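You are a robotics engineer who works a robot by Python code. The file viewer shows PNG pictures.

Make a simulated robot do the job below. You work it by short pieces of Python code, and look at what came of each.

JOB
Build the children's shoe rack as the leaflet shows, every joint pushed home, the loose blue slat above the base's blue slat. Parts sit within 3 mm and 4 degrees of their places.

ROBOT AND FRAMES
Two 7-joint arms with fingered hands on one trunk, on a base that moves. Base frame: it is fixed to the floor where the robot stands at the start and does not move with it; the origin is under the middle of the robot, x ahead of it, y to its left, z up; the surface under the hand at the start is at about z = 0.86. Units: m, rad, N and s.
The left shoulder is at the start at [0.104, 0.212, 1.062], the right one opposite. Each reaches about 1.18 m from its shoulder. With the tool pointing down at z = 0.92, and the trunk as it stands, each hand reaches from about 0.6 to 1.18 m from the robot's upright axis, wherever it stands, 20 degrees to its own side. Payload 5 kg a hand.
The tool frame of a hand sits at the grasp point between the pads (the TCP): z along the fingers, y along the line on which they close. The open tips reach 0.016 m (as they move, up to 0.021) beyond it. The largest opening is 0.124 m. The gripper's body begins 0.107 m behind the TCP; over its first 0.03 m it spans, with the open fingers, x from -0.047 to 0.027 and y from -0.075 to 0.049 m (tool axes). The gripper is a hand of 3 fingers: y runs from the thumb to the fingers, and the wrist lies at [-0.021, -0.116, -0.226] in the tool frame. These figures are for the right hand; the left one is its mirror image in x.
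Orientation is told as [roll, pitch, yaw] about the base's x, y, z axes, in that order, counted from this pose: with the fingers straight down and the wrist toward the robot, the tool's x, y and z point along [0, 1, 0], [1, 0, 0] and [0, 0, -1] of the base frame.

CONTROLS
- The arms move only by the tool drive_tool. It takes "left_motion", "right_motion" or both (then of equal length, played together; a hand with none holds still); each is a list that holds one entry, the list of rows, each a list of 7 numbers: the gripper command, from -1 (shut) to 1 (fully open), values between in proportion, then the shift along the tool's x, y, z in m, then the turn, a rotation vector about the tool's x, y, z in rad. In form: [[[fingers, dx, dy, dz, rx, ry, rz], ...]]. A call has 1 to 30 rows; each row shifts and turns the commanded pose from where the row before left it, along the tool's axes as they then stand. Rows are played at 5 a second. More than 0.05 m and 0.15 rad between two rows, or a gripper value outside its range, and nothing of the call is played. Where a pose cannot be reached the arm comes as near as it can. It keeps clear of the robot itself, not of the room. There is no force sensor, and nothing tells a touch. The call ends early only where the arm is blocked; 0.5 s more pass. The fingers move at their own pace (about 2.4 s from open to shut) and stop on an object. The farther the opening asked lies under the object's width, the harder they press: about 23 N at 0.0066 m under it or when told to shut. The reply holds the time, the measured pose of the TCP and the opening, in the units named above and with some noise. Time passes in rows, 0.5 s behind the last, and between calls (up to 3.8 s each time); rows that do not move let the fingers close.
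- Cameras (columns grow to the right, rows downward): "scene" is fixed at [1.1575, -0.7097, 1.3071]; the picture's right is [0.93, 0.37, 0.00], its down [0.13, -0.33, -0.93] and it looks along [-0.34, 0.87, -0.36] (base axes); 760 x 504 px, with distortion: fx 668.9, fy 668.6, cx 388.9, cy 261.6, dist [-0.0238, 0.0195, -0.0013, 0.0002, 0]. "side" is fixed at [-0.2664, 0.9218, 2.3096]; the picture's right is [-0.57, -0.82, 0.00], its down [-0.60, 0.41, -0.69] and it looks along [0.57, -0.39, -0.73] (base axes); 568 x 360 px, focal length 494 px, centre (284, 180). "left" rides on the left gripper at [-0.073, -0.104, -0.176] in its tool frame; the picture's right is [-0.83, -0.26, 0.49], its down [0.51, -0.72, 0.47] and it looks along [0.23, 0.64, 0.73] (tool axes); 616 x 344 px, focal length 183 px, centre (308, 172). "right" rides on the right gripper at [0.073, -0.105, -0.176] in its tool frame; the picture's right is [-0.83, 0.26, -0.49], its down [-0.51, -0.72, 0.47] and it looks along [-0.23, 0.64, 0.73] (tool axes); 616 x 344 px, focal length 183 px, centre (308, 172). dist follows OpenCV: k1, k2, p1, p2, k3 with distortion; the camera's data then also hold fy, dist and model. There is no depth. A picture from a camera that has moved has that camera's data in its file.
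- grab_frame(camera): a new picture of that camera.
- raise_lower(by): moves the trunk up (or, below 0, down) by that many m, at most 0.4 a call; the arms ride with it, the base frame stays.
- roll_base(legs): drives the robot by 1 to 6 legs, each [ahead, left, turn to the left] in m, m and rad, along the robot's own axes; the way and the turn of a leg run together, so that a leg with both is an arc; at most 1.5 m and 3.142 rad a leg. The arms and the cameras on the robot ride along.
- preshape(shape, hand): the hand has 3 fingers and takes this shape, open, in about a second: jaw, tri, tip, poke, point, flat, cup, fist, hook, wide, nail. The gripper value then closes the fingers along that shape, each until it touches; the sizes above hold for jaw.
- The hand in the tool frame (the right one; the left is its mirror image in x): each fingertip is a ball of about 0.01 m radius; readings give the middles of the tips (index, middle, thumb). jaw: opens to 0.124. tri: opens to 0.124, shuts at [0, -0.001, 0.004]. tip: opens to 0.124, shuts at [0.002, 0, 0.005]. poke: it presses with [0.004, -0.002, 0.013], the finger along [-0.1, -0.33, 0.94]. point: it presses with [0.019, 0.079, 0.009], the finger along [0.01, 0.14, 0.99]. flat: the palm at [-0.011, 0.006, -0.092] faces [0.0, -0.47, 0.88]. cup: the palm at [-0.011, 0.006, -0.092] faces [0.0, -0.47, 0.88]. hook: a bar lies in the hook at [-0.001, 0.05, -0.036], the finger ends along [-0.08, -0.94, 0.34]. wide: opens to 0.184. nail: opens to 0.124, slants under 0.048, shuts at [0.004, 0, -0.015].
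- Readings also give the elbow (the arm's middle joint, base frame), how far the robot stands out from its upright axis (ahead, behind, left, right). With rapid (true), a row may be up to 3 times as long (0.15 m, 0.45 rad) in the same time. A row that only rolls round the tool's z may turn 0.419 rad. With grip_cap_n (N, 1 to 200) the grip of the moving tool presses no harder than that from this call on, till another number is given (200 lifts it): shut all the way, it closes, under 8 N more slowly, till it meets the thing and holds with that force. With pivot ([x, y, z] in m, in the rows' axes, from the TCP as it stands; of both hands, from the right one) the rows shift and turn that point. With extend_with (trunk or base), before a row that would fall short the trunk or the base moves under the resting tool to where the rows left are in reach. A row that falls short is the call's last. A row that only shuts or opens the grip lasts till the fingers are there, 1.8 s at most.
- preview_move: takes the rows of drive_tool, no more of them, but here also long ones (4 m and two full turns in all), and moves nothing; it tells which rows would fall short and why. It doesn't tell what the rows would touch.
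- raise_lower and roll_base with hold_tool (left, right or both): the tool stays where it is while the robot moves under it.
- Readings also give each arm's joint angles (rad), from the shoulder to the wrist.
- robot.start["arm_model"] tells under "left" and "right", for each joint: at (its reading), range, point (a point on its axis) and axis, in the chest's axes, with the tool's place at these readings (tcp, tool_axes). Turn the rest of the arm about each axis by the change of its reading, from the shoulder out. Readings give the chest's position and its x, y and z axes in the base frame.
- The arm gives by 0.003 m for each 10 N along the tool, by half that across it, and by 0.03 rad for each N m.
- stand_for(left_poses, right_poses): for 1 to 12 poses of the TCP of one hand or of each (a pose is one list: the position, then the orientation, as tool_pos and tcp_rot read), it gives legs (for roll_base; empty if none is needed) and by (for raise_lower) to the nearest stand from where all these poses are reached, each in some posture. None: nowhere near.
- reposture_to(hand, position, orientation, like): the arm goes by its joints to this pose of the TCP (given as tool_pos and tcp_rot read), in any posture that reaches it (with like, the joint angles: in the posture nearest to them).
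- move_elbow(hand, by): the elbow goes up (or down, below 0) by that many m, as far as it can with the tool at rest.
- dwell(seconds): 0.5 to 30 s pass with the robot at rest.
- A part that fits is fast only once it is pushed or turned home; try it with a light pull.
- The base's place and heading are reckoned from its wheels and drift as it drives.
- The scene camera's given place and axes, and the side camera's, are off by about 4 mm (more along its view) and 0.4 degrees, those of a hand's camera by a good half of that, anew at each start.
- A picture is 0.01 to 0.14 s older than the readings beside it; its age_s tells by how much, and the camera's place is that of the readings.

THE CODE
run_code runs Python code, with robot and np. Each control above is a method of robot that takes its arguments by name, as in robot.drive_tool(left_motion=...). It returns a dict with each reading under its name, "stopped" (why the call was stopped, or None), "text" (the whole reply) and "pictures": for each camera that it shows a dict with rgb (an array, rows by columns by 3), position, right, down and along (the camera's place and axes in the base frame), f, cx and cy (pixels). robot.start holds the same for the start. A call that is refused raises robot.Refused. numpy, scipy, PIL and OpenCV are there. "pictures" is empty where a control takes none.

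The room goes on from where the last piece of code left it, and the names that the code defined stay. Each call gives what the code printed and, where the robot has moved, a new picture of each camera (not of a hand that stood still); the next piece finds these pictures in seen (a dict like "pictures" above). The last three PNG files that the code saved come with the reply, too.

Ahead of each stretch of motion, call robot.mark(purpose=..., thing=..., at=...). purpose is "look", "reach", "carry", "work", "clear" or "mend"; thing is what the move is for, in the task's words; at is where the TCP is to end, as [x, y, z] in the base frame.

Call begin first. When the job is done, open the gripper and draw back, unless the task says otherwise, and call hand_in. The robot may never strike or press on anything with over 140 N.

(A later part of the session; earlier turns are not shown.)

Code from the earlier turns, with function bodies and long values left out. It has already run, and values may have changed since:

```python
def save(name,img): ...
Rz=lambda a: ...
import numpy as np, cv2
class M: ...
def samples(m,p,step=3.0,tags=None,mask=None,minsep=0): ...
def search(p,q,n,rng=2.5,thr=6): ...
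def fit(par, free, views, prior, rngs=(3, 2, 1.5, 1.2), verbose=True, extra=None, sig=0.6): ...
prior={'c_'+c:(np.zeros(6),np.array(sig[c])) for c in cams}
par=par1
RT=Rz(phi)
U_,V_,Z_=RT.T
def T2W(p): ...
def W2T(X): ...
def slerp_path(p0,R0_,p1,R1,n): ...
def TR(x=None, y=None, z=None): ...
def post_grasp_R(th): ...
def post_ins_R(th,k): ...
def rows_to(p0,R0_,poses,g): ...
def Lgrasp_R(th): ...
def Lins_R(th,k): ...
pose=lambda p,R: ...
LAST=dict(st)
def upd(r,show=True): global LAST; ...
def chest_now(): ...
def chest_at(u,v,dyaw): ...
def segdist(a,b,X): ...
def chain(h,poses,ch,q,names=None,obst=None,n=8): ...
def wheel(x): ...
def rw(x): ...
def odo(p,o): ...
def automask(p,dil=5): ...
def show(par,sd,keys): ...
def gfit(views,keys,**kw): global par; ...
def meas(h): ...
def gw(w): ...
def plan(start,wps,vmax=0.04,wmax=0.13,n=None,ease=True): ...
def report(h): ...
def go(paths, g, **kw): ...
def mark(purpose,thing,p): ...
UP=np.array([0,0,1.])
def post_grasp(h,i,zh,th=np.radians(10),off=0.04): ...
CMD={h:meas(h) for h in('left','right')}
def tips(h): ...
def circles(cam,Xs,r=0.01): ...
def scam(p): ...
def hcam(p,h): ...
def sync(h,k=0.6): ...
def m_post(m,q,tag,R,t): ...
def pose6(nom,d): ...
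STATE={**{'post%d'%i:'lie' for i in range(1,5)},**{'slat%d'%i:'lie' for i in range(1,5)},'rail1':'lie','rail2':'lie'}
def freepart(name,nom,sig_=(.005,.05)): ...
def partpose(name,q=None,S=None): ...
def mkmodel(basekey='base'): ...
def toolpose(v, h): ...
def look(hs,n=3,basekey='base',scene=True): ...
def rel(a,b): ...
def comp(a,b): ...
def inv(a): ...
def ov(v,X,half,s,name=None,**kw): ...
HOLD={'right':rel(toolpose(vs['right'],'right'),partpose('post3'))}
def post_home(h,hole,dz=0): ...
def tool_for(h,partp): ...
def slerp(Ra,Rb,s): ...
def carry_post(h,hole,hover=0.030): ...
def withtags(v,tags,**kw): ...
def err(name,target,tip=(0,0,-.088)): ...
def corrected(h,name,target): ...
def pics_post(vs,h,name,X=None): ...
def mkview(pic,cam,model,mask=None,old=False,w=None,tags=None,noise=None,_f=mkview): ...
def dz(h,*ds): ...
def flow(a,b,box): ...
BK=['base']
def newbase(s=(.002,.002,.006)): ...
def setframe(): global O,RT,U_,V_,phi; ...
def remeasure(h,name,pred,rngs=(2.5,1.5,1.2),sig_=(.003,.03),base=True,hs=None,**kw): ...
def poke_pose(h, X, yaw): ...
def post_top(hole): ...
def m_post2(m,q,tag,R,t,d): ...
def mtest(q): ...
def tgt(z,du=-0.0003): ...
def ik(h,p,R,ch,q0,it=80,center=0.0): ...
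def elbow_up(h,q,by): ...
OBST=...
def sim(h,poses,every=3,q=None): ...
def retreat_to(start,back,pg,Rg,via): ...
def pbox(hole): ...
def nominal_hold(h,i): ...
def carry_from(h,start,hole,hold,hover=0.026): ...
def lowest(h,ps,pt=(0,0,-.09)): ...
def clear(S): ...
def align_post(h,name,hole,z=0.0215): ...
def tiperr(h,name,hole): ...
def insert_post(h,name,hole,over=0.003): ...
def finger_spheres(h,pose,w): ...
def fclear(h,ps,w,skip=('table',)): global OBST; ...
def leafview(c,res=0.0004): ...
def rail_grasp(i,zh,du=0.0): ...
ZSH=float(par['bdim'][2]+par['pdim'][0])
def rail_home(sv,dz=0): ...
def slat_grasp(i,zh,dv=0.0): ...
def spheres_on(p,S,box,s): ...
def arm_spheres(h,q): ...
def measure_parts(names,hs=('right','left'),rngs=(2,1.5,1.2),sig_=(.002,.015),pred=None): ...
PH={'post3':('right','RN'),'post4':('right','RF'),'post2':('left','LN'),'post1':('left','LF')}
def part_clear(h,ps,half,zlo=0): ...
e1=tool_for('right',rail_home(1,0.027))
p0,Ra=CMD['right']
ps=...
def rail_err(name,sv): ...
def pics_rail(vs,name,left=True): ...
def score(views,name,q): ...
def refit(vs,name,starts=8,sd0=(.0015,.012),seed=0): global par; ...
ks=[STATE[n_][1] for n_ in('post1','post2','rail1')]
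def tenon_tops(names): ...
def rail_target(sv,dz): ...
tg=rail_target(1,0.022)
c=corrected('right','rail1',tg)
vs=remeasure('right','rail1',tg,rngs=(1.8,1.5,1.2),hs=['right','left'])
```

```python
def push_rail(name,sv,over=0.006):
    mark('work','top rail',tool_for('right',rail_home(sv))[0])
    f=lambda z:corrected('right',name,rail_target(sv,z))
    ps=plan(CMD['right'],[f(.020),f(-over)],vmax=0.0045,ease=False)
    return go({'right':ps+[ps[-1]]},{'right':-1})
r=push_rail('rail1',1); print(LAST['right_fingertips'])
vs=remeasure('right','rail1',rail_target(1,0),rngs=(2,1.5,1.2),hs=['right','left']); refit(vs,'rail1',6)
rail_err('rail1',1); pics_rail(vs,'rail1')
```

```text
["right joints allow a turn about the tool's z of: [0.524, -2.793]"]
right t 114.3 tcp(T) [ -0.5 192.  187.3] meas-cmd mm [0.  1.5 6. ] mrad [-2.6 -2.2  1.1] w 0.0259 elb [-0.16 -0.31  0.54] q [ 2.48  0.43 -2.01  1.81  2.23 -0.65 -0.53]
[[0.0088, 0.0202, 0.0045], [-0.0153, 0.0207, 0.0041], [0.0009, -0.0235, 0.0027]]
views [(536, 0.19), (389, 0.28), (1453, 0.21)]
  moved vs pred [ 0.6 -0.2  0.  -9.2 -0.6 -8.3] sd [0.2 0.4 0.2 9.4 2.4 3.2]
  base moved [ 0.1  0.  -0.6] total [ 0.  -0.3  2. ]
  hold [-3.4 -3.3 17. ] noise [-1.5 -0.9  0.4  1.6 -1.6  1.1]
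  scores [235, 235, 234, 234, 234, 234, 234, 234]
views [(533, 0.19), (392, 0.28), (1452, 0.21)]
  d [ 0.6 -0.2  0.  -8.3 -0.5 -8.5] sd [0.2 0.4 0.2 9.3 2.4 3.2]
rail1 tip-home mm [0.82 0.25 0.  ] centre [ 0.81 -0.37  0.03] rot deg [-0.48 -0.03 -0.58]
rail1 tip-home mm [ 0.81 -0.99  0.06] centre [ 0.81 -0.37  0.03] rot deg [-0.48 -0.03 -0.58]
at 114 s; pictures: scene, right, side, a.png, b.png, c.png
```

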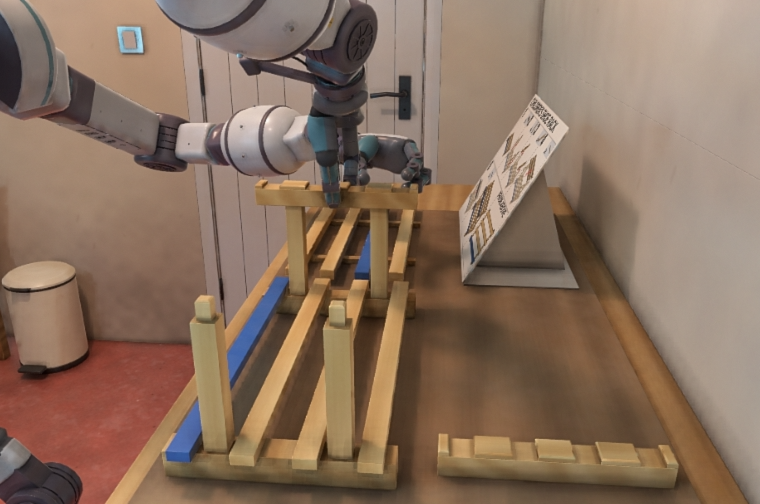

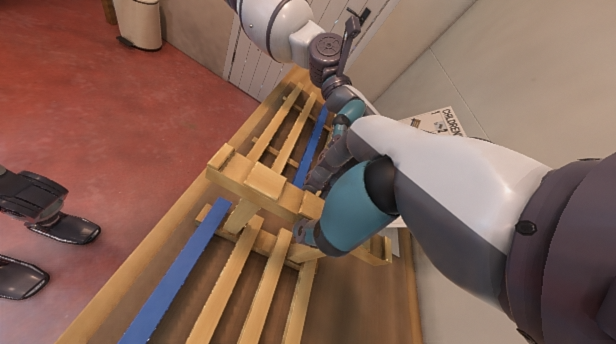

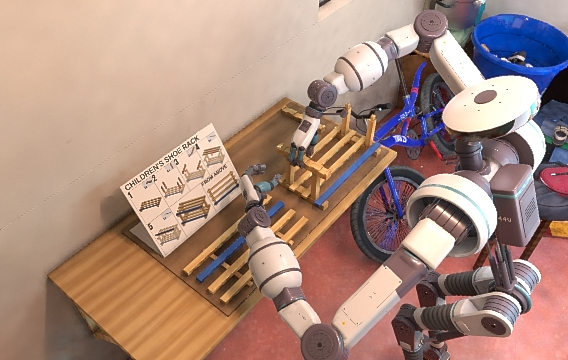

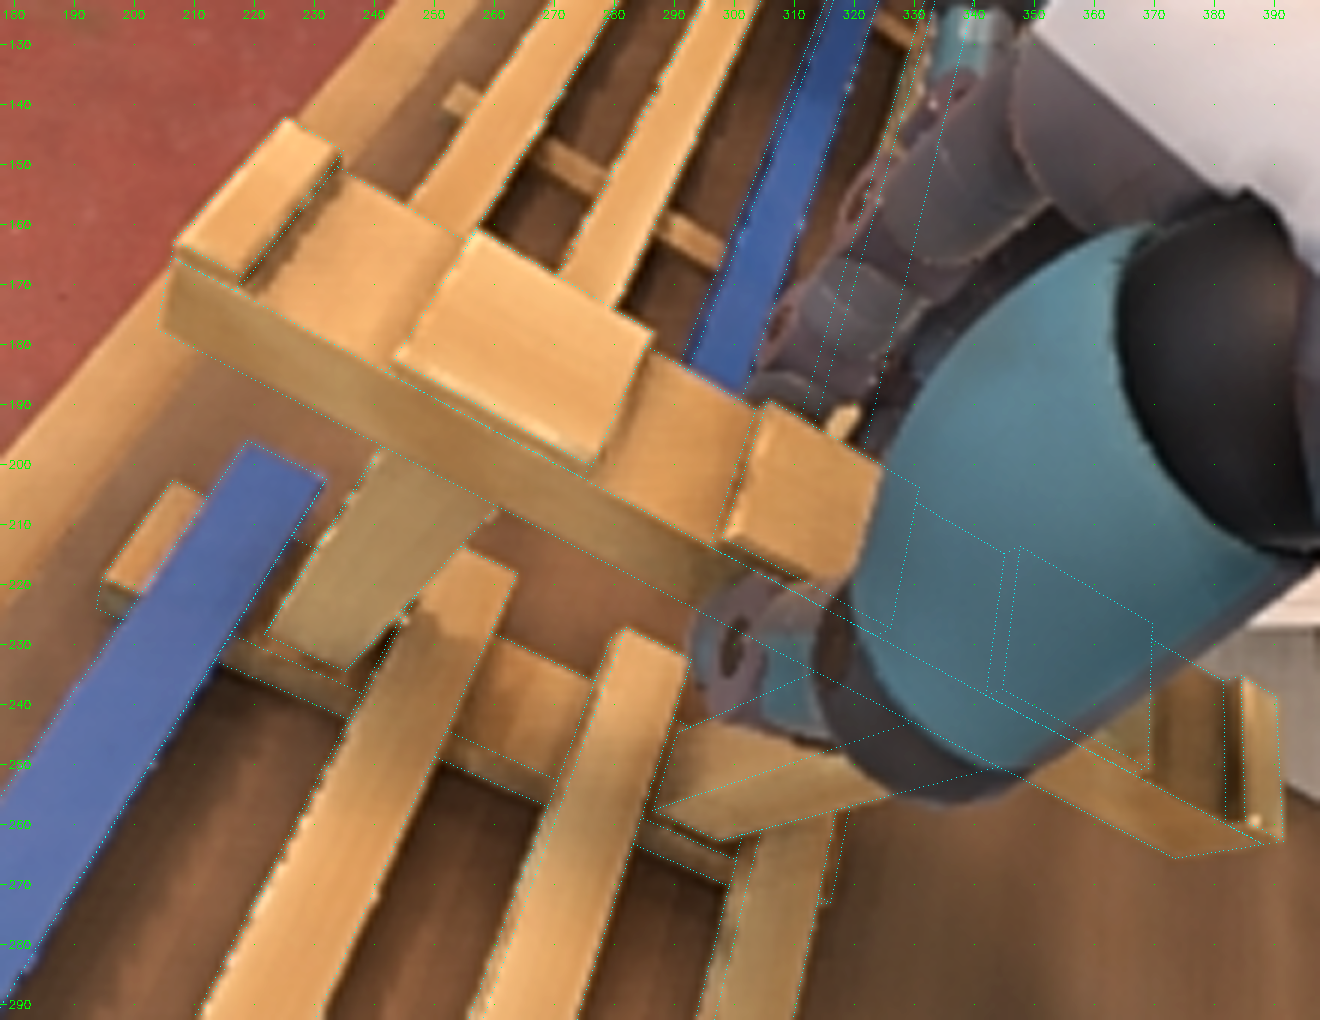

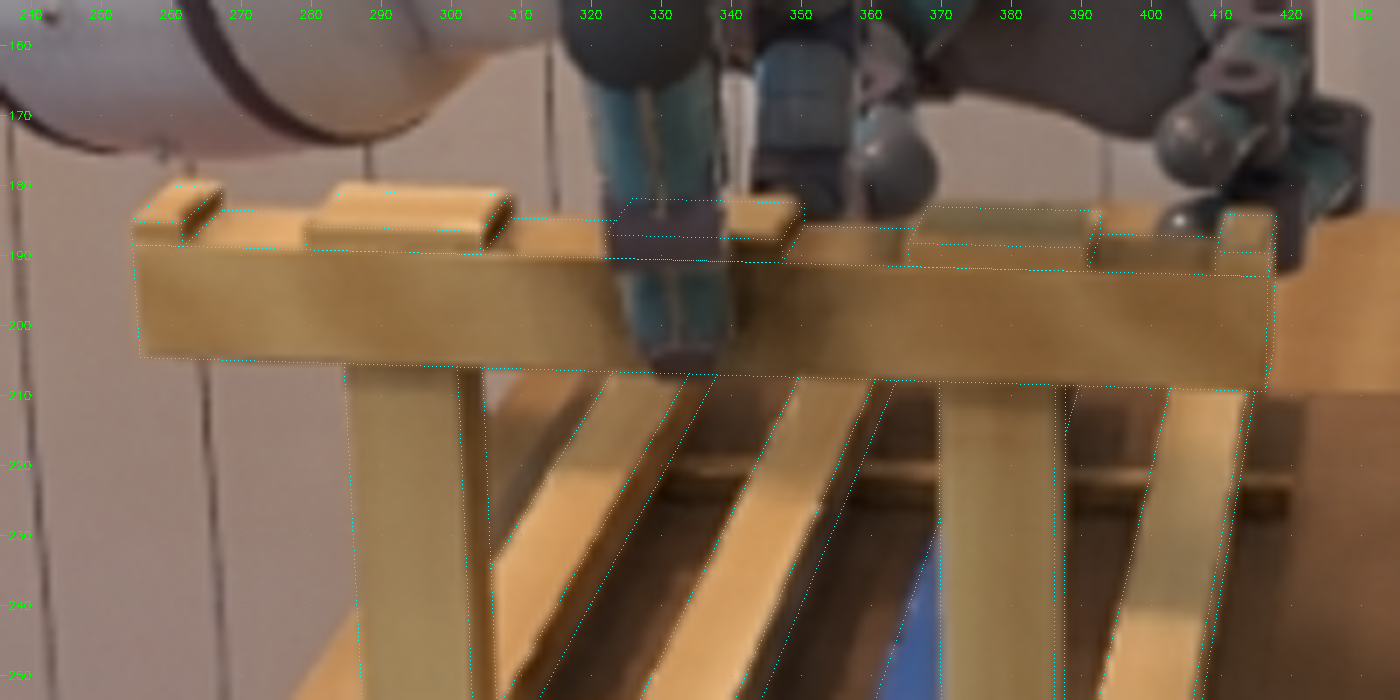

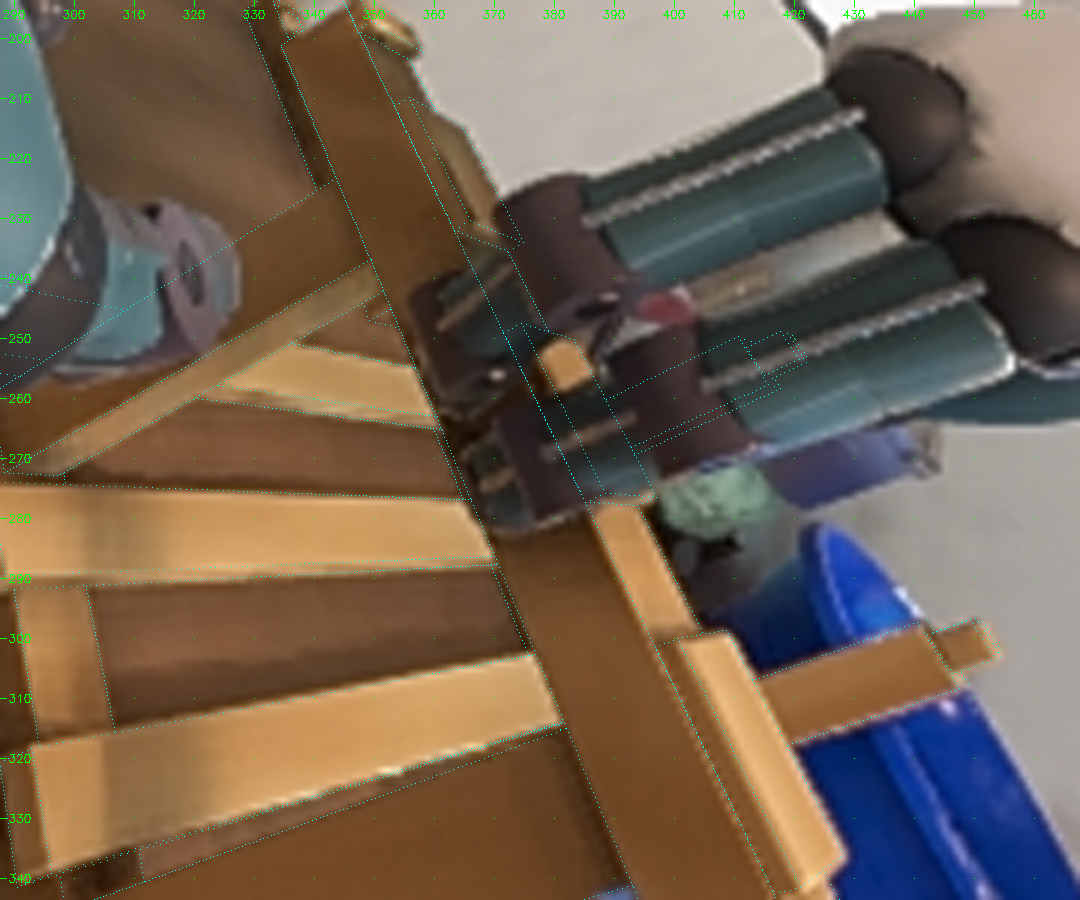

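```python
OBST['railL']=([-.115,.175,.17],[.115,.205,.199])
mark('clear','top rail',CMD['right'][0]+UP*0.05)
r=go({'right':dz('right',0.005)},{'right':gw(.052)})
sync('right',0.4)
g2=rail_grasp(2,0.020,-0.003); p0,Ra=CMD['right']
ps=plan(CMD['right'],[(p0+UP*0.045,Ra),(T2W([.17,-.02,.21]),slerp(Ra,g2[1],.5)),(g2[0]+UP*.08-U_*.005,g2[1]),(g2[0]+UP*0.015,g2[1])],vmax=0.04)+[(g2[0]+UP*0.004,g2[1]),g2]
sim('right',ps,3); fclear('right',ps,.052)
```

```text
["right joints allow a turn about the tool's z of: [0.524, -2.793]"]
right t 114.9 tcp(T) [ -0.6 192.1 186.9] meas-cmd mm [0.1 1.6 0.6] mrad [-4.6 -1.2  1.1] w 0.0284 elb [-0.16 -0.31  0.54] q [ 2.48  0.43 -2.01  1.81  2.23 -0.65 -0.53]
2 tcp [0.025 0.161 0.229] e0.000 q [ 2.49  0.49 -1.95  1.76  2.28 -0.77 -0.61] m0.48 dq0.08 elb [-0.17 -0.34  0.54] clr 0.093 hand/railL
5 tcp [0.099 0.071 0.222] e0.000 q [ 2.41  0.58 -1.92  1.59  2.33 -0.93 -0.83] m0.53 dq0.07 elb [-0.17 -0.37  0.5 ] clr 0.118 hand/railL
8 tcp [ 0.17 -0.02  0.21] e0.000 q [ 2.33  0.61 -1.89  1.36  2.38 -1.09 -1.04] m0.48 dq0.08 elb [-0.17 -0.39  0.47] clr 0.173 cam/RF
11 tcp [ 0.227 -0.112  0.17 ] e0.000 q [ 2.24  0.61 -1.87  1.1   2.41 -1.22 -1.26] m0.45 dq0.09 elb [-0.16 -0.39  0.43] clr 0.145 cam/RF
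14 tcp [ 0.264 -0.165  0.081] e0.000 q [ 2.09  0.55 -1.85  0.85  2.42 -1.28 -1.45] m0.45 dq0.06 elb [-0.14 -0.36  0.37] clr 0.110 fore/wall
17 tcp [ 0.267 -0.165  0.024] e0.000 q [ 2.01  0.52 -1.83  0.8   2.41 -1.25 -1.51] m0.45 dq0.02 elb [-0.14 -0.35  0.34] clr 0.082 fore/RF
18 tcp [ 0.267 -0.165  0.02 ] e0.000 q [ 2.01  0.52 -1.83  0.79  2.41 -1.24 -1.51] m0.46 dq0.01 elb [-0.14 -0.35  0.34] clr 0.080 fore/RF
right 19 rows; worst clearance 0.065 hand/railL row 0 max err 0.0000
finger clearance [0.01, 0.024, 0.015, 0.014, 0.032, 0.054, 0.078, 0.107, 0.139, 0.131, 0.132, 0.14, 0.145, 0.14, 0.134, 0.132, 0.13, 0.129, 0.129] finger/railL
at 115 s; pictures: scene, right, side
```

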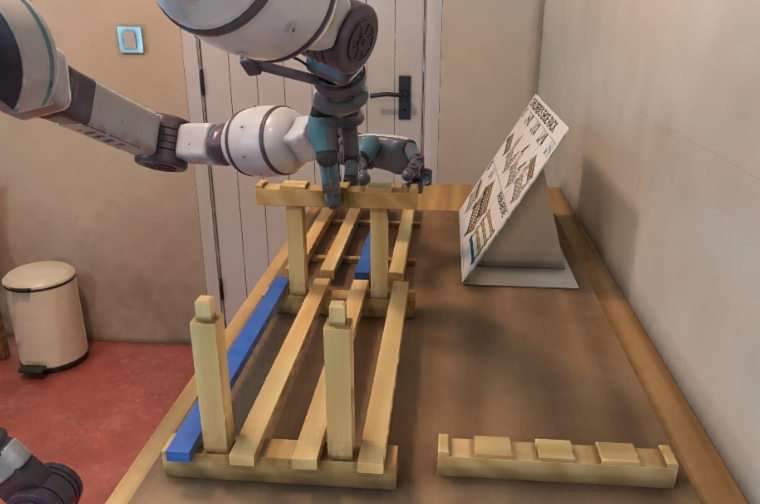

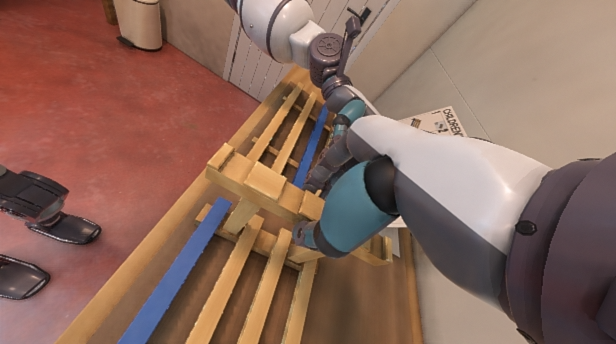

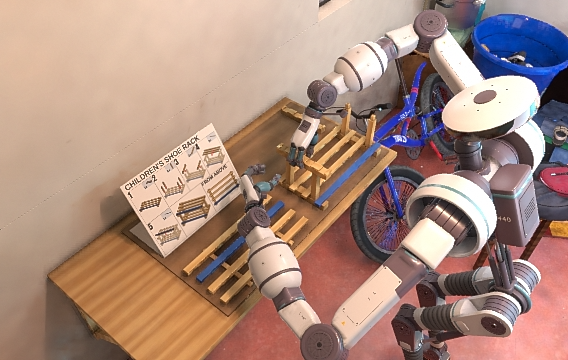

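```python
r=go({'right':dz('right',0,0)},{'right':gw(.052)})
assert LAST['right_gripper_width']>0.042
mark('reach','top rail',g2[0]); n=len(ps)
r=go({'right':ps+[ps[-1]]},{'right':[gw(.052)]*n+[-1]}); print(LAST['right_fingertips'])
assert 0.018<LAST['right_gripper_width']<0.032
p0,R0p=partpose('rail2')
vs=remeasure('right','rail2',(p0,R0p),rngs=(2.5,2,1.5,1.2),base=False,hs=['right','left']); print(HOLD['right'][1])
save('b.png',np.hstack([ov(vs['right'],partpose('rail2')[0]-U_*.02,(100,90),4,gain=1.2),ov(vs['scene'],partpose('rail2')[0],(120,120),3)]))
sync('right',0.4)
e2=tool_for('right',rail_home(-1,0.027)); p0,Ra=CMD['right']
ps=plan(CMD['right'],[(T2W([.262,-.168,.13]),Ra),(T2W([.2,-.18,.235]),slerp(Ra,e2[1],.5)),(e2[0]+UP*.025+U_*.04,e2[1]),(e2[0]+UP*0.004,e2[1])],vmax=0.038)+[e2,e2]
sim('right',ps,0); part_clear('right',ps,(.115,.015))
```

```text
["right joints allow a turn about the tool's z of: [0.524, -2.793]"]
right t 116.0 tcp(T) [ -0.6 190.9 186.5] meas-cmd mm [ 0.1 -0.3 -0. ] mrad [-0.8  1.3  0.7] w 0.0521 elb [-0.16 -0.31  0.54] q [ 2.48  0.43 -2.01  1.81  2.23 -0.65 -0.53]
["right joints allow a turn about the tool's z of: [1.047, -0.349]"]
right t 122.1 tcp(T) [ 267.1 -164.9   17.2] meas-cmd mm [ 0.2  0.5 -2.8] mrad [0.  0.  3.3] w 0.0268 elb [-0.14 -0.35  0.34] q [ 2.02  0.52 -1.86  0.8   2.43 -1.24 -1.52]
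[[0.0097, 0.0215, 0.0037], [-0.0148, 0.0204, 0.0052], [0.0001, -0.0241, 0.0034]]
views [(575, 0.18), (447, 0.26), (764, 0.19)]
  moved vs pred [ -0.1  -0.4   0.  -14.7  -2.   -5.5] sd [0.1 0.3 0.2 6.5 2.5 2.9]
  hold [-3.4  0.4 17.2] noise [-0.7  0.3 -1.  -1.3 -0.8  0.7]
[[-1.     -0.0081  0.0026]
 [-0.008   0.9999  0.0133]
 [-0.0027  0.0133 -0.9999]]
right 16 rows; worst clearance 0.088 fore/RF row 0 max err 0.0000
part clearance [0.04, 0.04, 0.054, 0.075, 0.067, 0.052, 0.036, 0.029, 0.03, 0.031, 0.031, 0.031, 0.019, 0.011, 0.007, 0.007]
at 122 s; pictures: scene, right, side, b.png
```

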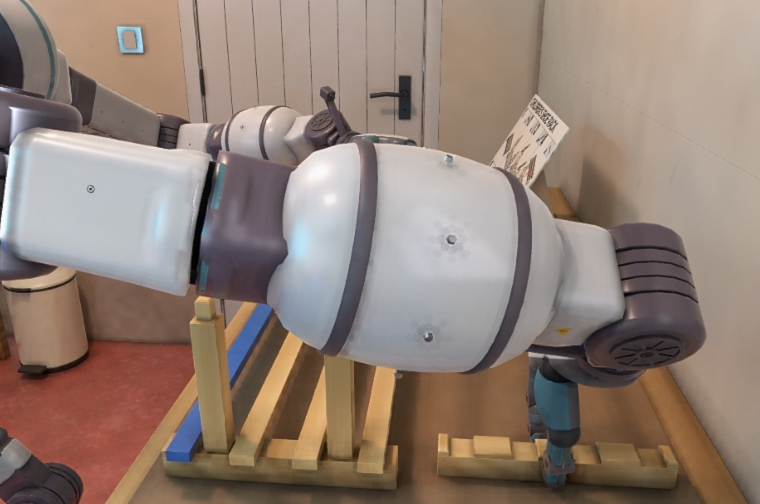

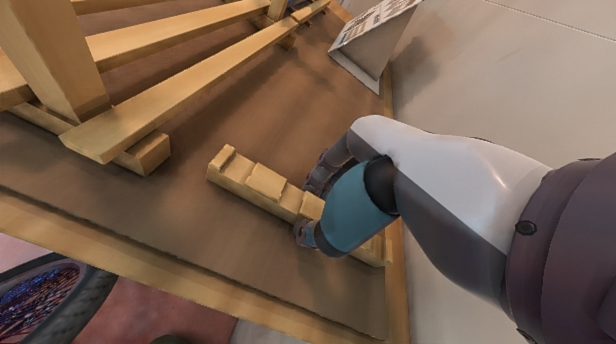

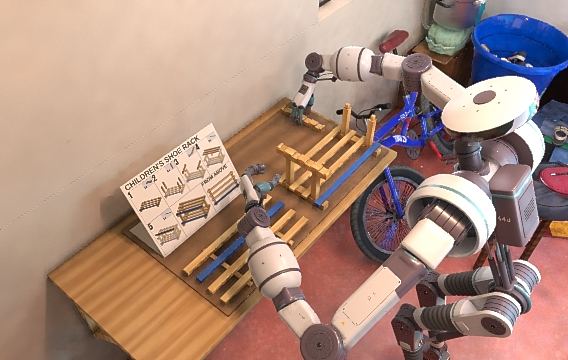

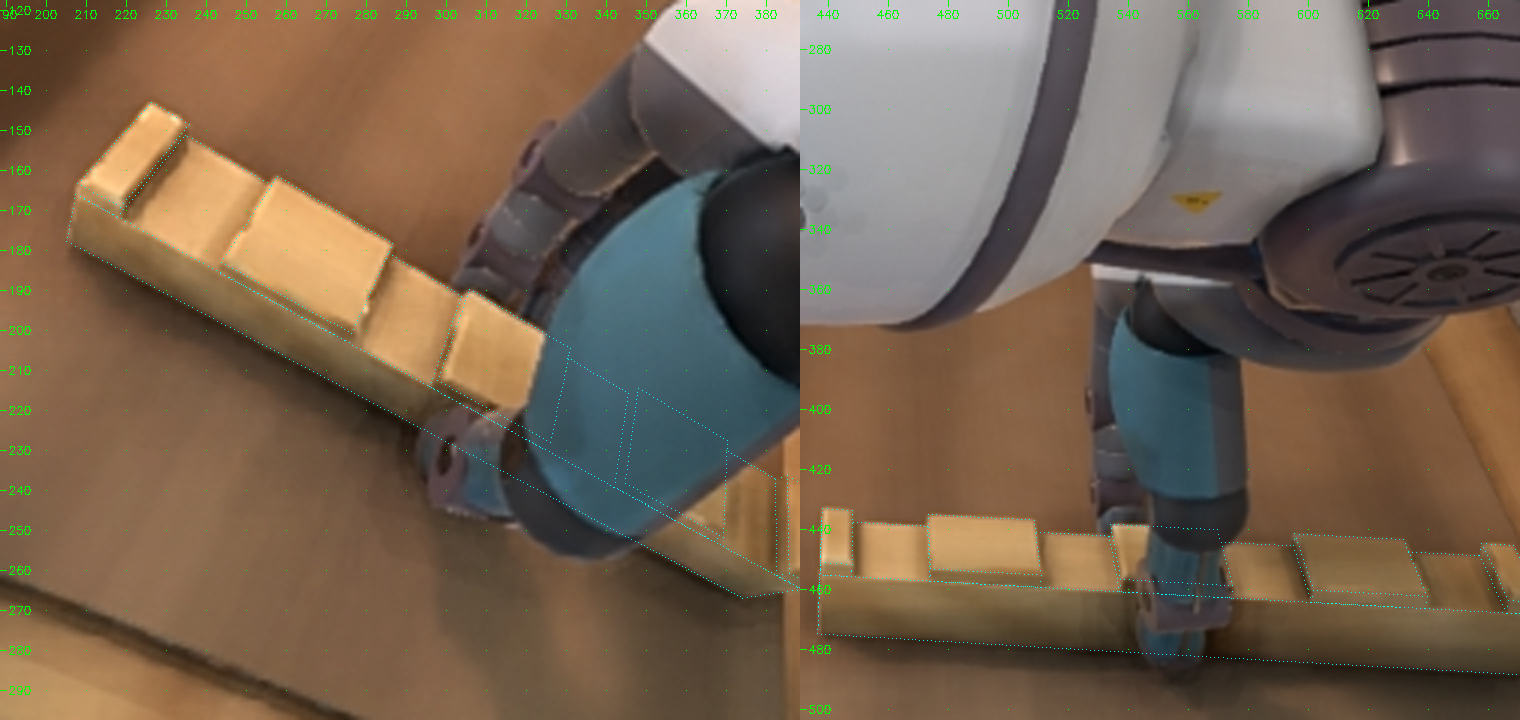

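```python
mark('carry','top rail',tool_for('right',rail_home(-1))[0])
r=go({'right':ps},{'right':-1}); print(LAST['right_fingertips'])
vs=remeasure('right','rail2',comp(meas('right'),HOLD['right']),rngs=(2.5,2,1.5,1.2),hs=['right','left'],sig_=(.005,.04)); refit(vs,'rail2',10,(.002,.012))
sd=gfit(list(vs.values()),[STATE[n_][1] for n_ in('post3','post4','rail2','rail1','post1','post2')],rngs=(1.3,1.2))
print(W2T(tenon_tops(('post3','post4')))*1000); rail_err('rail2',-1); rail_err('rail1',1)
pics_rail(vs,'rail2',False)
```

```text
["right joints allow a turn about the tool's z of: [3.665, -2.269]"]
right t 125.8 tcp(T) [  -5.6 -190.8  213.4] meas-cmd mm [-2.2 -0.1 -0.4] mrad [-2.4  2.4 -3.6] w 0.0261 elb [-0.35 -0.56  0.45] q [ 2.47  1.12 -1.94  1.84  2.3  -1.15 -1.03]
[[0.0087, 0.0209, 0.0039], [-0.016, 0.0207, 0.0039], [0.0001, -0.0241, 0.0034]]
views [(717, 0.2), (450, 0.27), (1161, 0.23)]
  moved vs pred [  1.1  -1.4   0.1   6.5  -3.2 -16.6] sd [0.1 0.3 0.1 5.7 1.4 2.5]
  base moved [-0.1  0.1  0.1] total [-0.1 -0.2  2.1]
  hold [-4.9 -1.6 16.3] noise [-0.5 -0.4  1.  -0.5 -0.1  0. ]
  scores [263, 263, 263, 263, 263, 263, 263, 263, 262, 261, 257, 195]
views [(716, 0.2), (452, 0.27), (1161, 0.23)]
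  d [  1.1  -1.4   0.1   6.4  -3.2 -16.7] sd [0.1 0.3 0.1 5.7 1.4 2.5]
views [(697, 0.2), (457, 0.24), (1166, 0.21)]
[[ -61.0876 -190.0188  187.7942]
 [  60.9791 -190.5897  188.1583]]
rail2 tip-home mm [-1.03 -0.56 26.7 ] centre [-1.04 -1.81 26.76] rot deg [ 0.27 -0.06 -1.18]
rail2 tip-home mm [-1.06 -3.07 26.82] centre [-1.04 -1.81 26.76] rot deg [ 0.27 -0.06 -1.18]
rail1 tip-home mm [ 0.53 -0.37  0.65] centre [ 0.53 -0.57  0.58] rot deg [-0.06  0.07 -0.19]
rail1 tip-home mm [ 0.53 -0.77  0.51] centre [ 0.53 -0.57  0.58] rot deg [-0.06  0.07 -0.19]
at 126 s; pictures: scene, right, side, a.png, b.png
```

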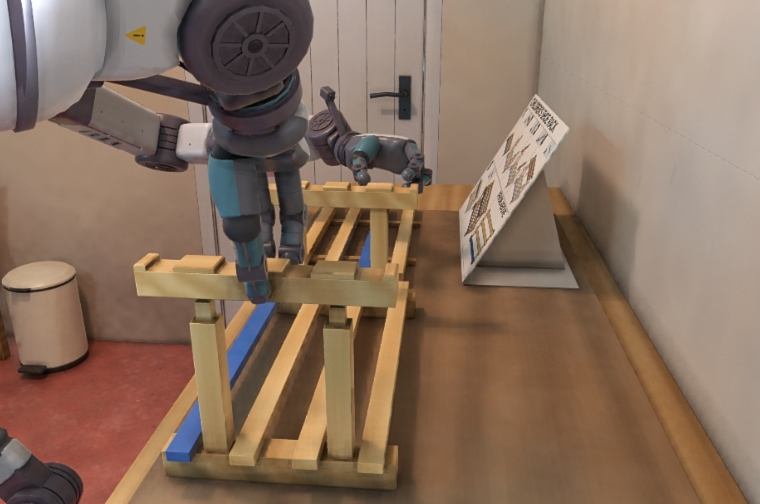

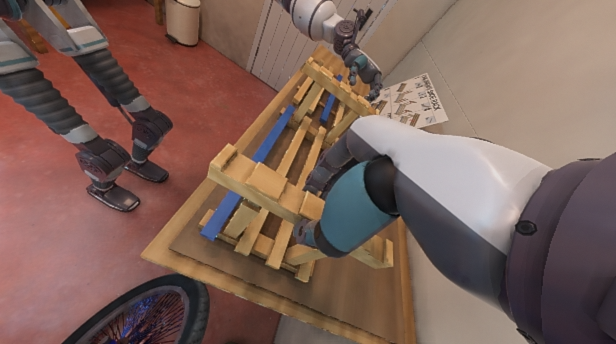

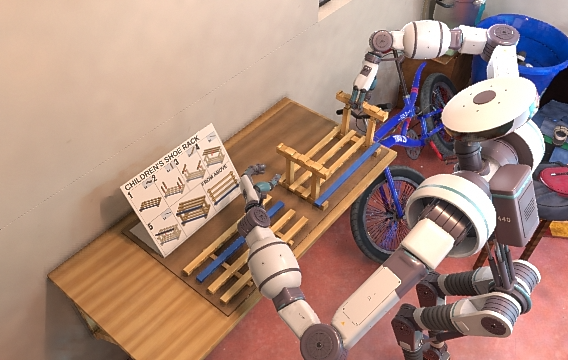

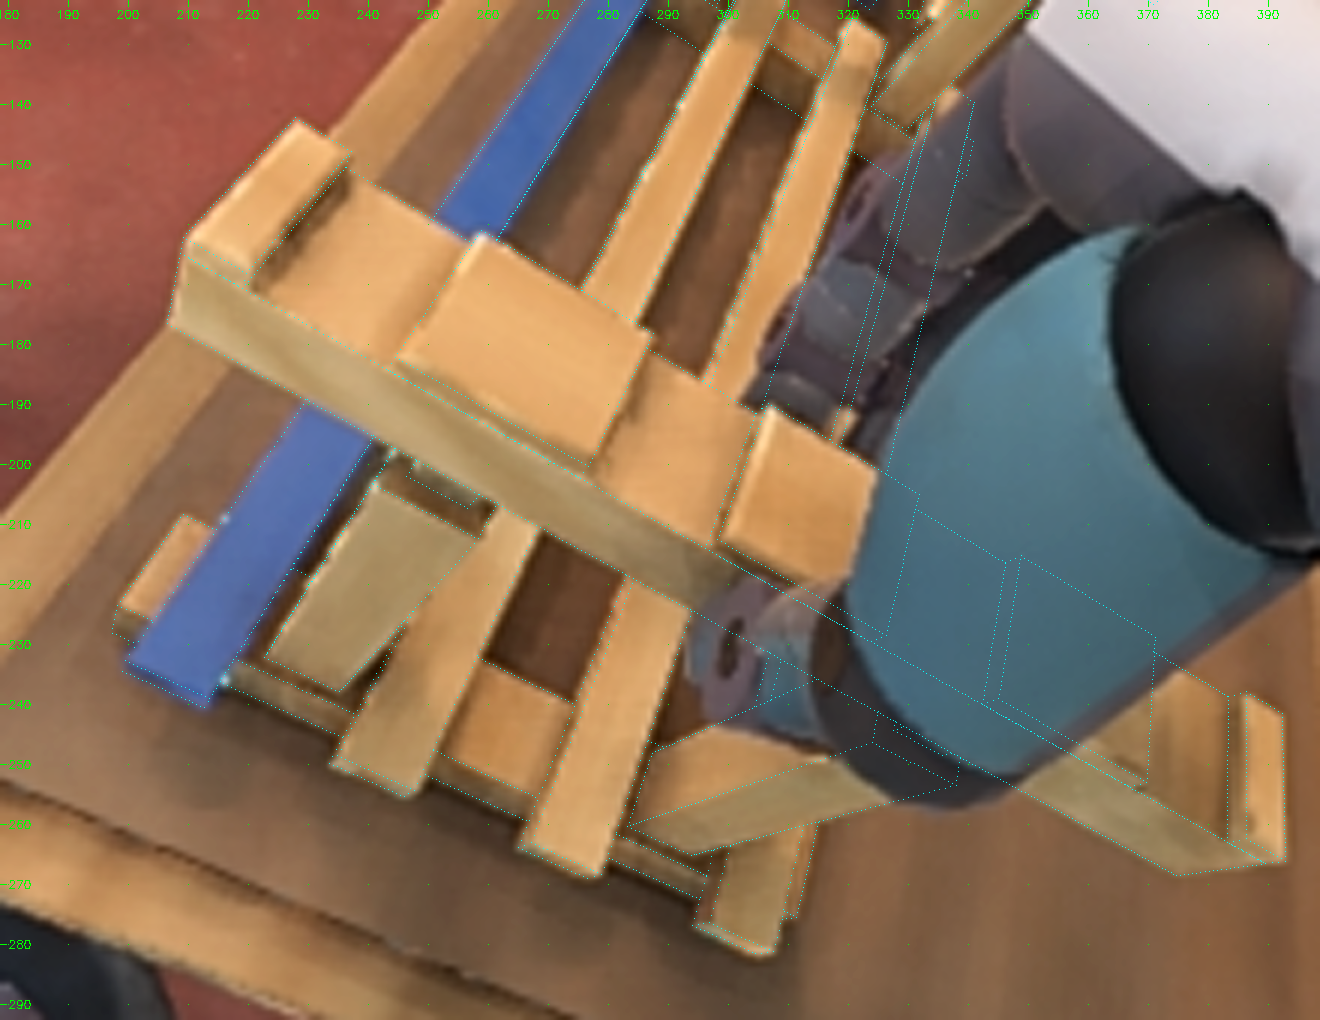

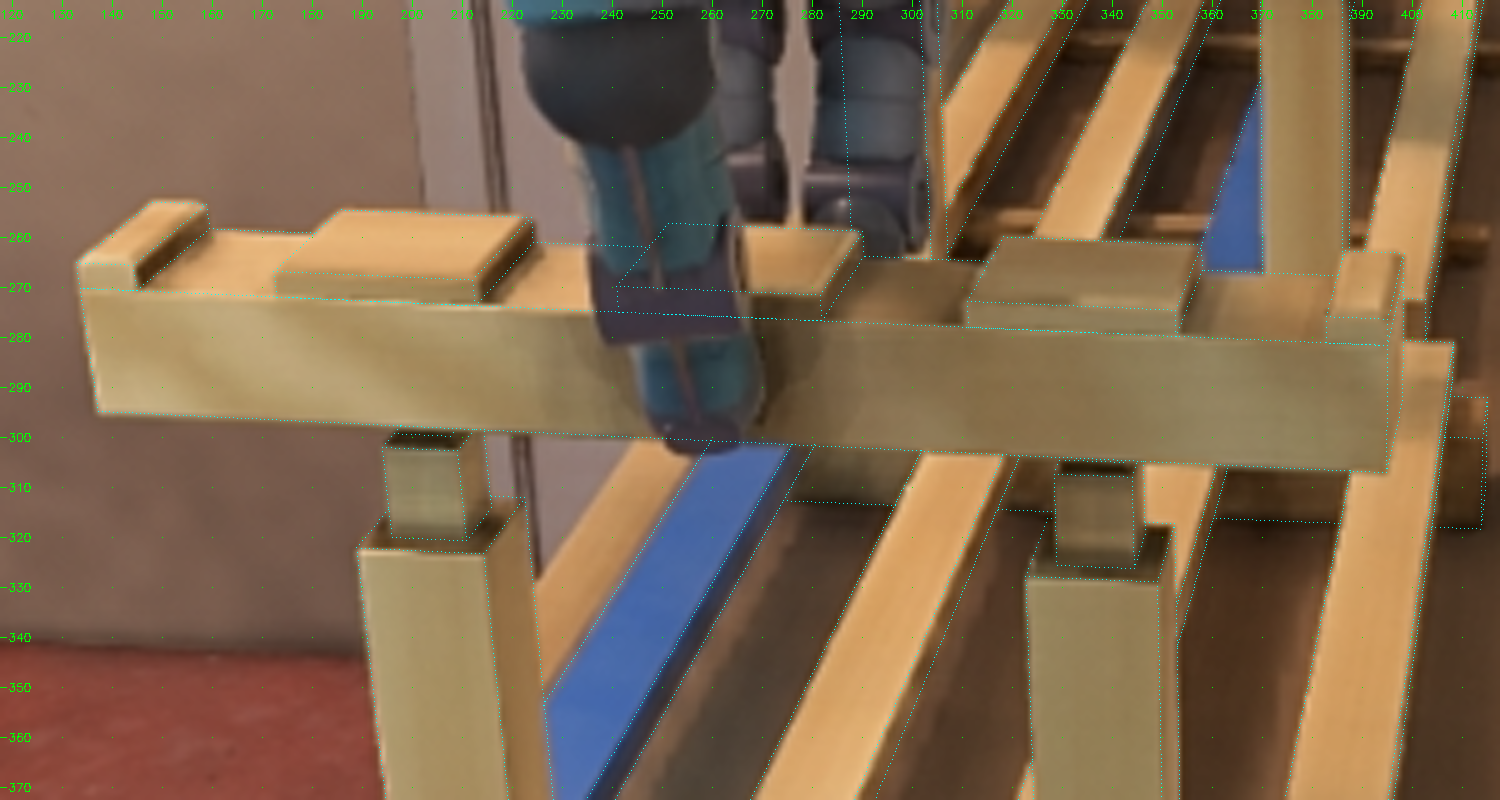

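```python
tg=rail_target(-1,0.022); c=corrected('right','rail2',tg)
go({'right':[c,c]},{'right':-1})
vs=remeasure('right','rail2',tg,rngs=(1.8,1.5,1.2),hs=['right','left']); refit(vs,'rail2',4)
for su in(-1,1): err('rail2',rail_target(-1,0),tip=(su*.061,0,0))
t,R=partpose('rail2'); T=rail_target(-1,0)
e=max(np.abs(((t+R@[su*.061,0,0]-T[0]-T[1]@[su*.061,0,0])@RT)[:2]).max() for su in(-1,1))
if e<0.0011:
    r=push_rail('rail2',-1); print(LAST['right_fingertips'])
    vs=remeasure('right','rail2',rail_target(-1,0),rngs=(2,1.5,1.2),hs=['right','left']); refit(vs,'rail2',6); rail_err('rail2',-1)
pics_rail(vs,'rail2',False)
```

```text
["right joints allow a turn about the tool's z of: [3.84, -2.269]"]
right t 126.4 tcp(T) [  -2.1 -189.   210.4] meas-cmd mm [0.3 0.2 1.4] mrad [ 2.4  0.3 -3.9] w 0.0239 elb [-0.34 -0.55  0.45] q [ 2.46  1.11 -1.93  1.83  2.3  -1.16 -1.05]
views [(636, 0.19), (461, 0.25), (1120, 0.21)]
  moved vs pred [  1.1  -0.3  -0.1  17.1 -11.1  20.3] sd [0.1 0.3 0.1 5.4 1.5 2.8]
  base moved [ 0.  -0.1 -0.1] total [-0.  -0.3  2. ]
  hold [-3.8 -1.4 17.8] noise [-0.8  0.3  0.3 -1.1 -1.4 -0.5]
  scores [269, 269, 269, 269, 269, 265]
views [(633, 0.19), (462, 0.25), (1122, 0.21)]
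  d [  1.1  -0.3  -0.1  16.9 -11.   20.5] sd [0.1 0.3 0.1 5.4 1.5 2.8]
rail2 tip-home mm [ 1.16 -1.6  21.22] centre [ 1.14 -0.35 21.9 ] rot deg [ 0.97 -0.63  1.18]
rail2 tip-home mm [ 1.13  0.9  22.59] centre [ 1.14 -0.35 21.9 ] rot deg [ 0.97 -0.63  1.18]
at 126 s; pictures: scene, right, side, a.png, b.png
```

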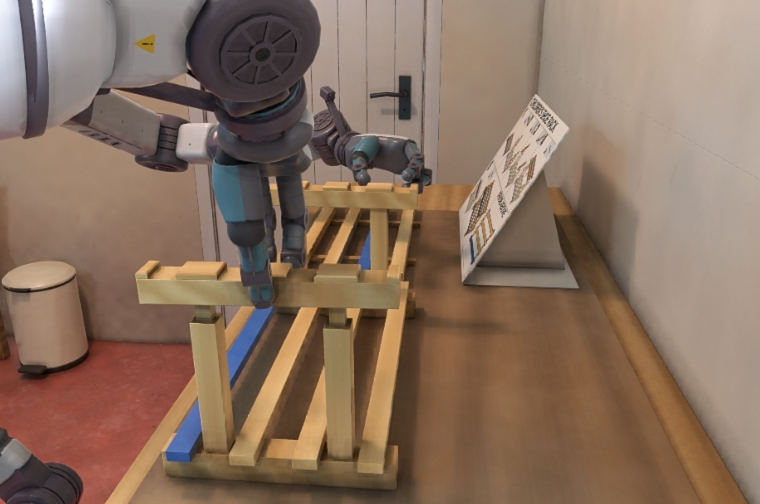

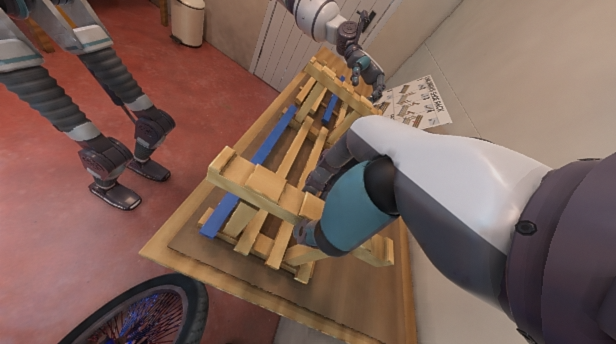

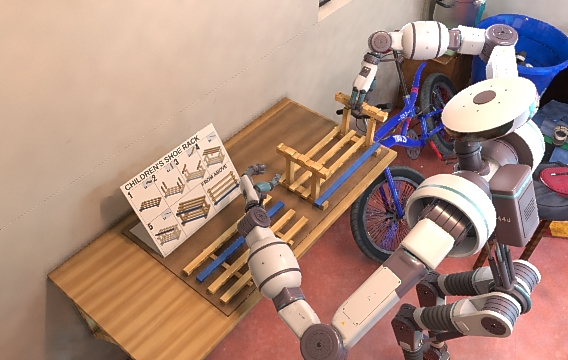

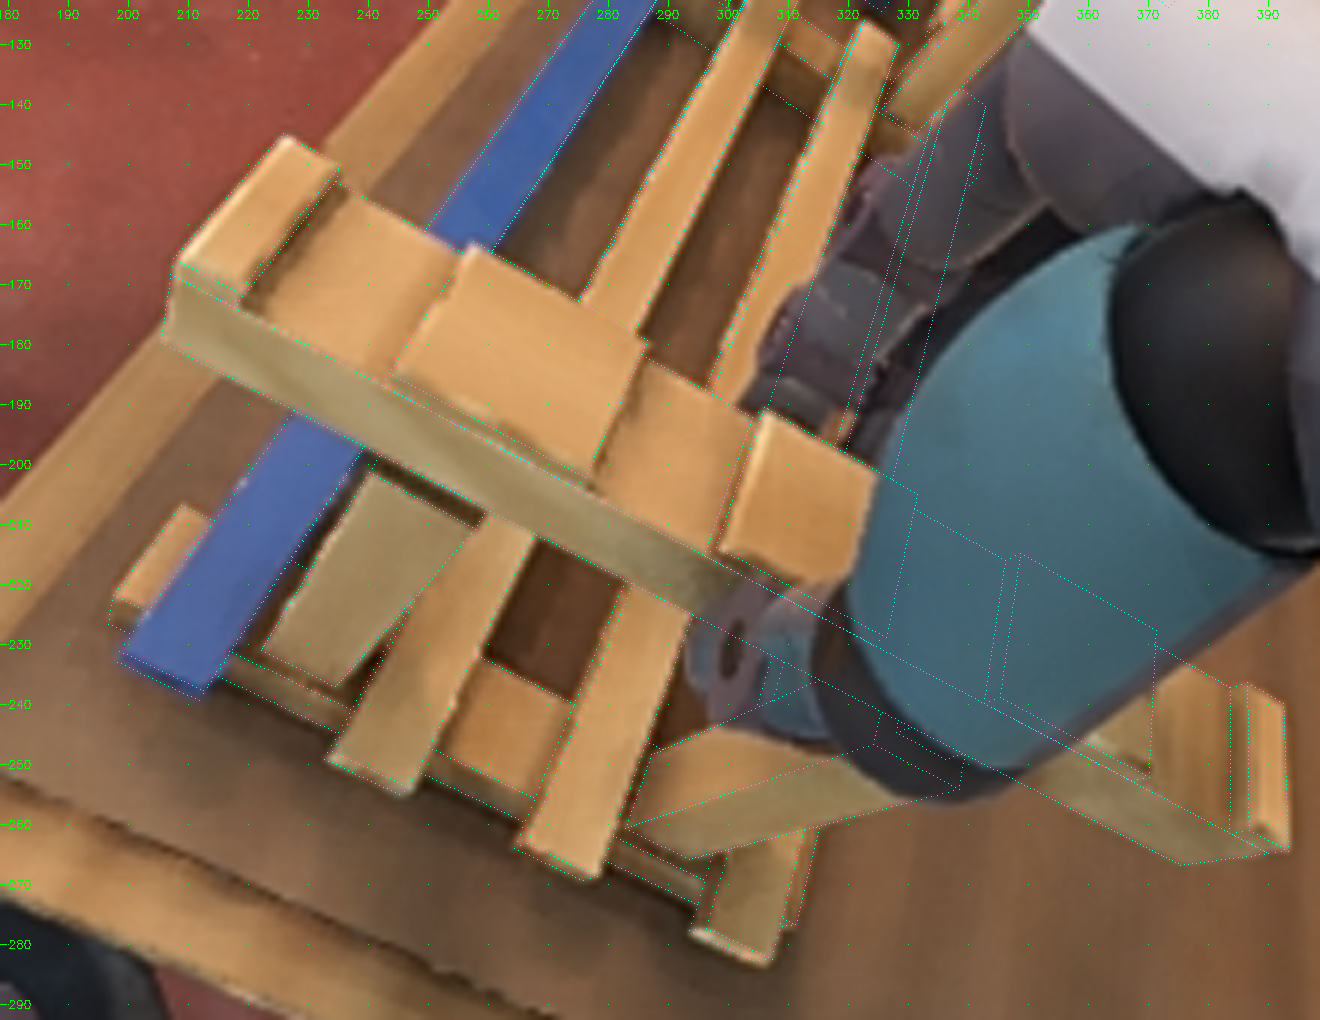

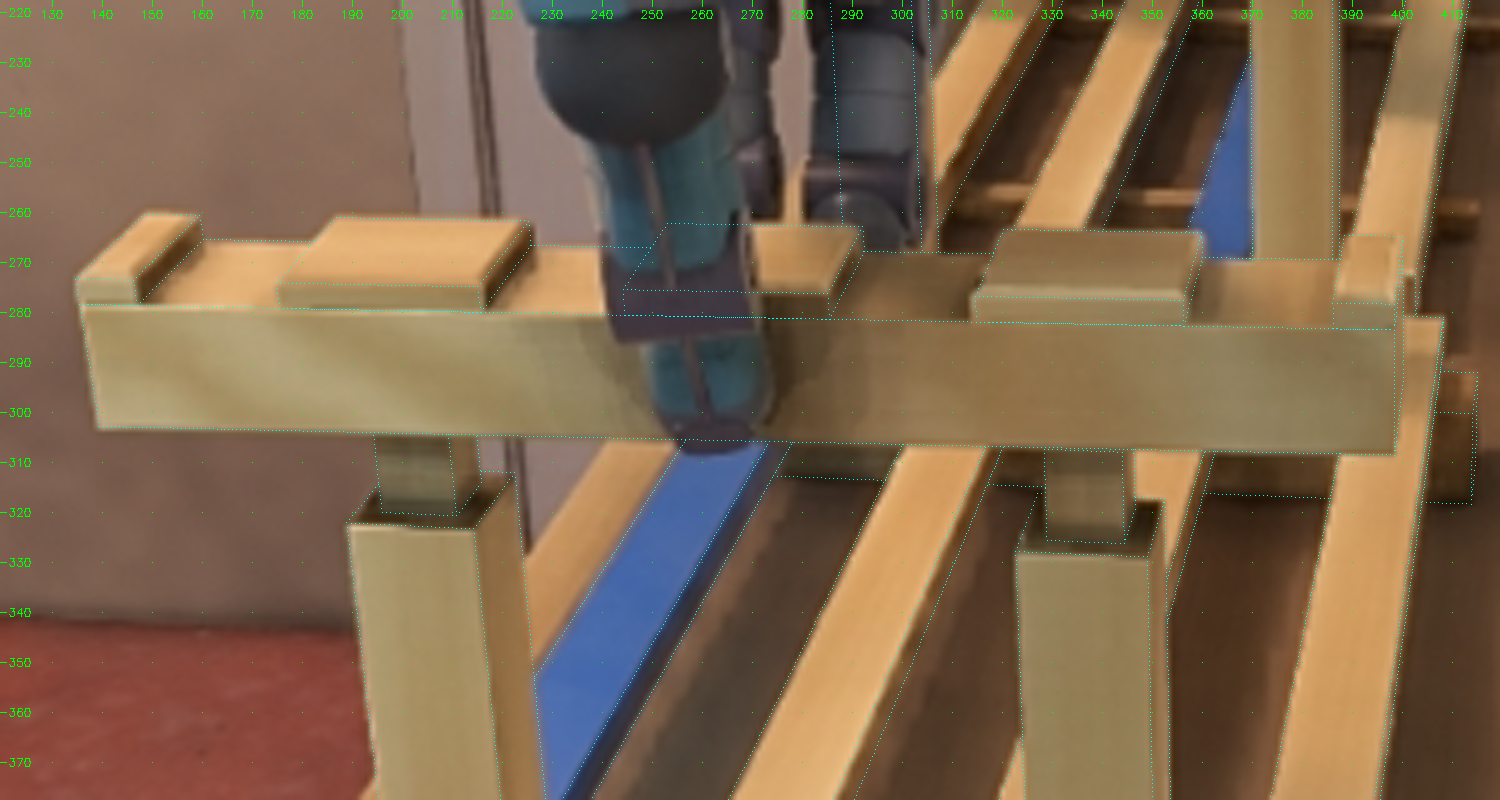

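```python
print(LAST['right_fingertips'])
c=corrected('right','rail2',tg); c=(CMD['right'][0]+0.85*(c[0]-CMD['right'][0]),slerp(CMD['right'][1],c[1],0.8))
go({'right':[c,c]},{'right':-1}); print(LAST['right_fingertips'])
vs=remeasure('right','rail2',tg,rngs=(1.8,1.5,1.2),hs=['right','left']); refit(vs,'rail2',4)
for su in(-1,1): err('rail2',rail_target(-1,0),tip=(su*.061,0,0))
t,R=partpose('rail2'); T=rail_target(-1,0)
e=max(np.abs(((t+R@[su*.061,0,0]-T[0]-T[1]@[su*.061,0,0])@RT)[:2]).max() for su in(-1,1))
if e<0.0011:
    r=push_rail('rail2',-1); print(LAST['right_fingertips'])
    vs=remeasure('right','rail2',rail_target(-1,0),rngs=(2,1.5,1.2),hs=['right','left']); refit(vs,'rail2',6); rail_err('rail2',-1)
pics_rail(vs,'rail2',False)
```

```text
[[0.0082, 0.0197, 0.0054], [-0.016, 0.0207, 0.0039], [0.0001, -0.0241, 0.0034]]
["right joints allow a turn about the tool's z of: [3.665, -2.269]"]
right t 127.2 tcp(T) [  -3.2 -187.3  210.6] meas-cmd mm [-0.2  1.2  1.5] mrad [-1.3  4.1 -2.5] w 0.0239 elb [-0.34 -0.55  0.45] q [ 2.46  1.1  -1.94  1.83  2.29 -1.16 -1.02]
[[0.0082, 0.0197, 0.0054], [-0.016, 0.0207, 0.0039], [0.0001, -0.0241, 0.0034]]
views [(652, 0.2), (461, 0.25), (1123, 0.22)]
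  moved vs pred [ 0.3  0.3  0.4 -0.6  2.   7.7] sd [0.1 0.3 0.1 6.  1.5 2.8]
  base moved [0.  0.  0.1] total [-0.  -0.3  2.1]
  hold [-3.  -3.2 18.5] noise [ 0.6 -0.2  0.6 -0.1  0.9 -0.7]
  scores [262, 262, 262, 262, 262, 262]
views [(650, 0.2), (461, 0.25), (1122, 0.22)]
  d [ 0.3  0.3  0.4 -0.6  2.4  8.2] sd [0.1 0.3 0.1 6.  1.5 2.8]
rail2 tip-home mm [ 0.31 -0.17 22.58] centre [ 0.31  0.32 22.43] rot deg [-0.04  0.14  0.47]
rail2 tip-home mm [ 0.31  0.82 22.29] centre [ 0.31  0.32 22.43] rot deg [-0.04  0.14  0.47]
["right joints allow a turn about the tool's z of: [3.491, -2.443]"]
right t 128.9 tcp(T) [  -3.5 -187.7  188.2] meas-cmd mm [-0.   1.2  7.5] mrad [ 3.1 -6.5 -2.3] w 0.0243 elb [-0.34 -0.56  0.44] q [ 2.44  1.11 -1.96  1.85  2.27 -1.11 -1.03]
[[0.0082, 0.0197, 0.0054], [-0.016, 0.0207, 0.0039], [-0.0005, -0.0236, 0.0025]]
views [(708, 0.2), (457, 0.24), (1038, 0.21)]
  moved vs pred [-0.3  0.3  0.7 -3.9 -1.7  0.9] sd [0.1 0.3 0.2 6.  1.5 2.6]
  base moved [ 0.  -0.  -0.2] total [ 0.  -0.3  1.9]
  hold [-3.3 -3.2 17.9] noise [ 0.1 -0.6  0.6  0.7 -0.3 -1.2]
  scores [281, 281, 281, 281, 281, 281, 281, 281]
views [(708, 0.2), (458, 0.24), (1038, 0.21)]
  d [-0.3  0.3  0.7 -3.9 -1.8  0.9] sd [0.1 0.3 0.2 6.  1.5 2.6]
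rail2 tip-home mm [-0.36  0.18  0.58] centre [-0.36  0.11  0.68] rot deg [-0.23 -0.1  -0.07]
rail2 tip-home mm [-0.36  0.03  0.79] centre [-0.36  0.11  0.68] rot deg [-0.23 -0.1  -0.07]
at 129 s; pictures: scene, right, side, a.png, b.png
```

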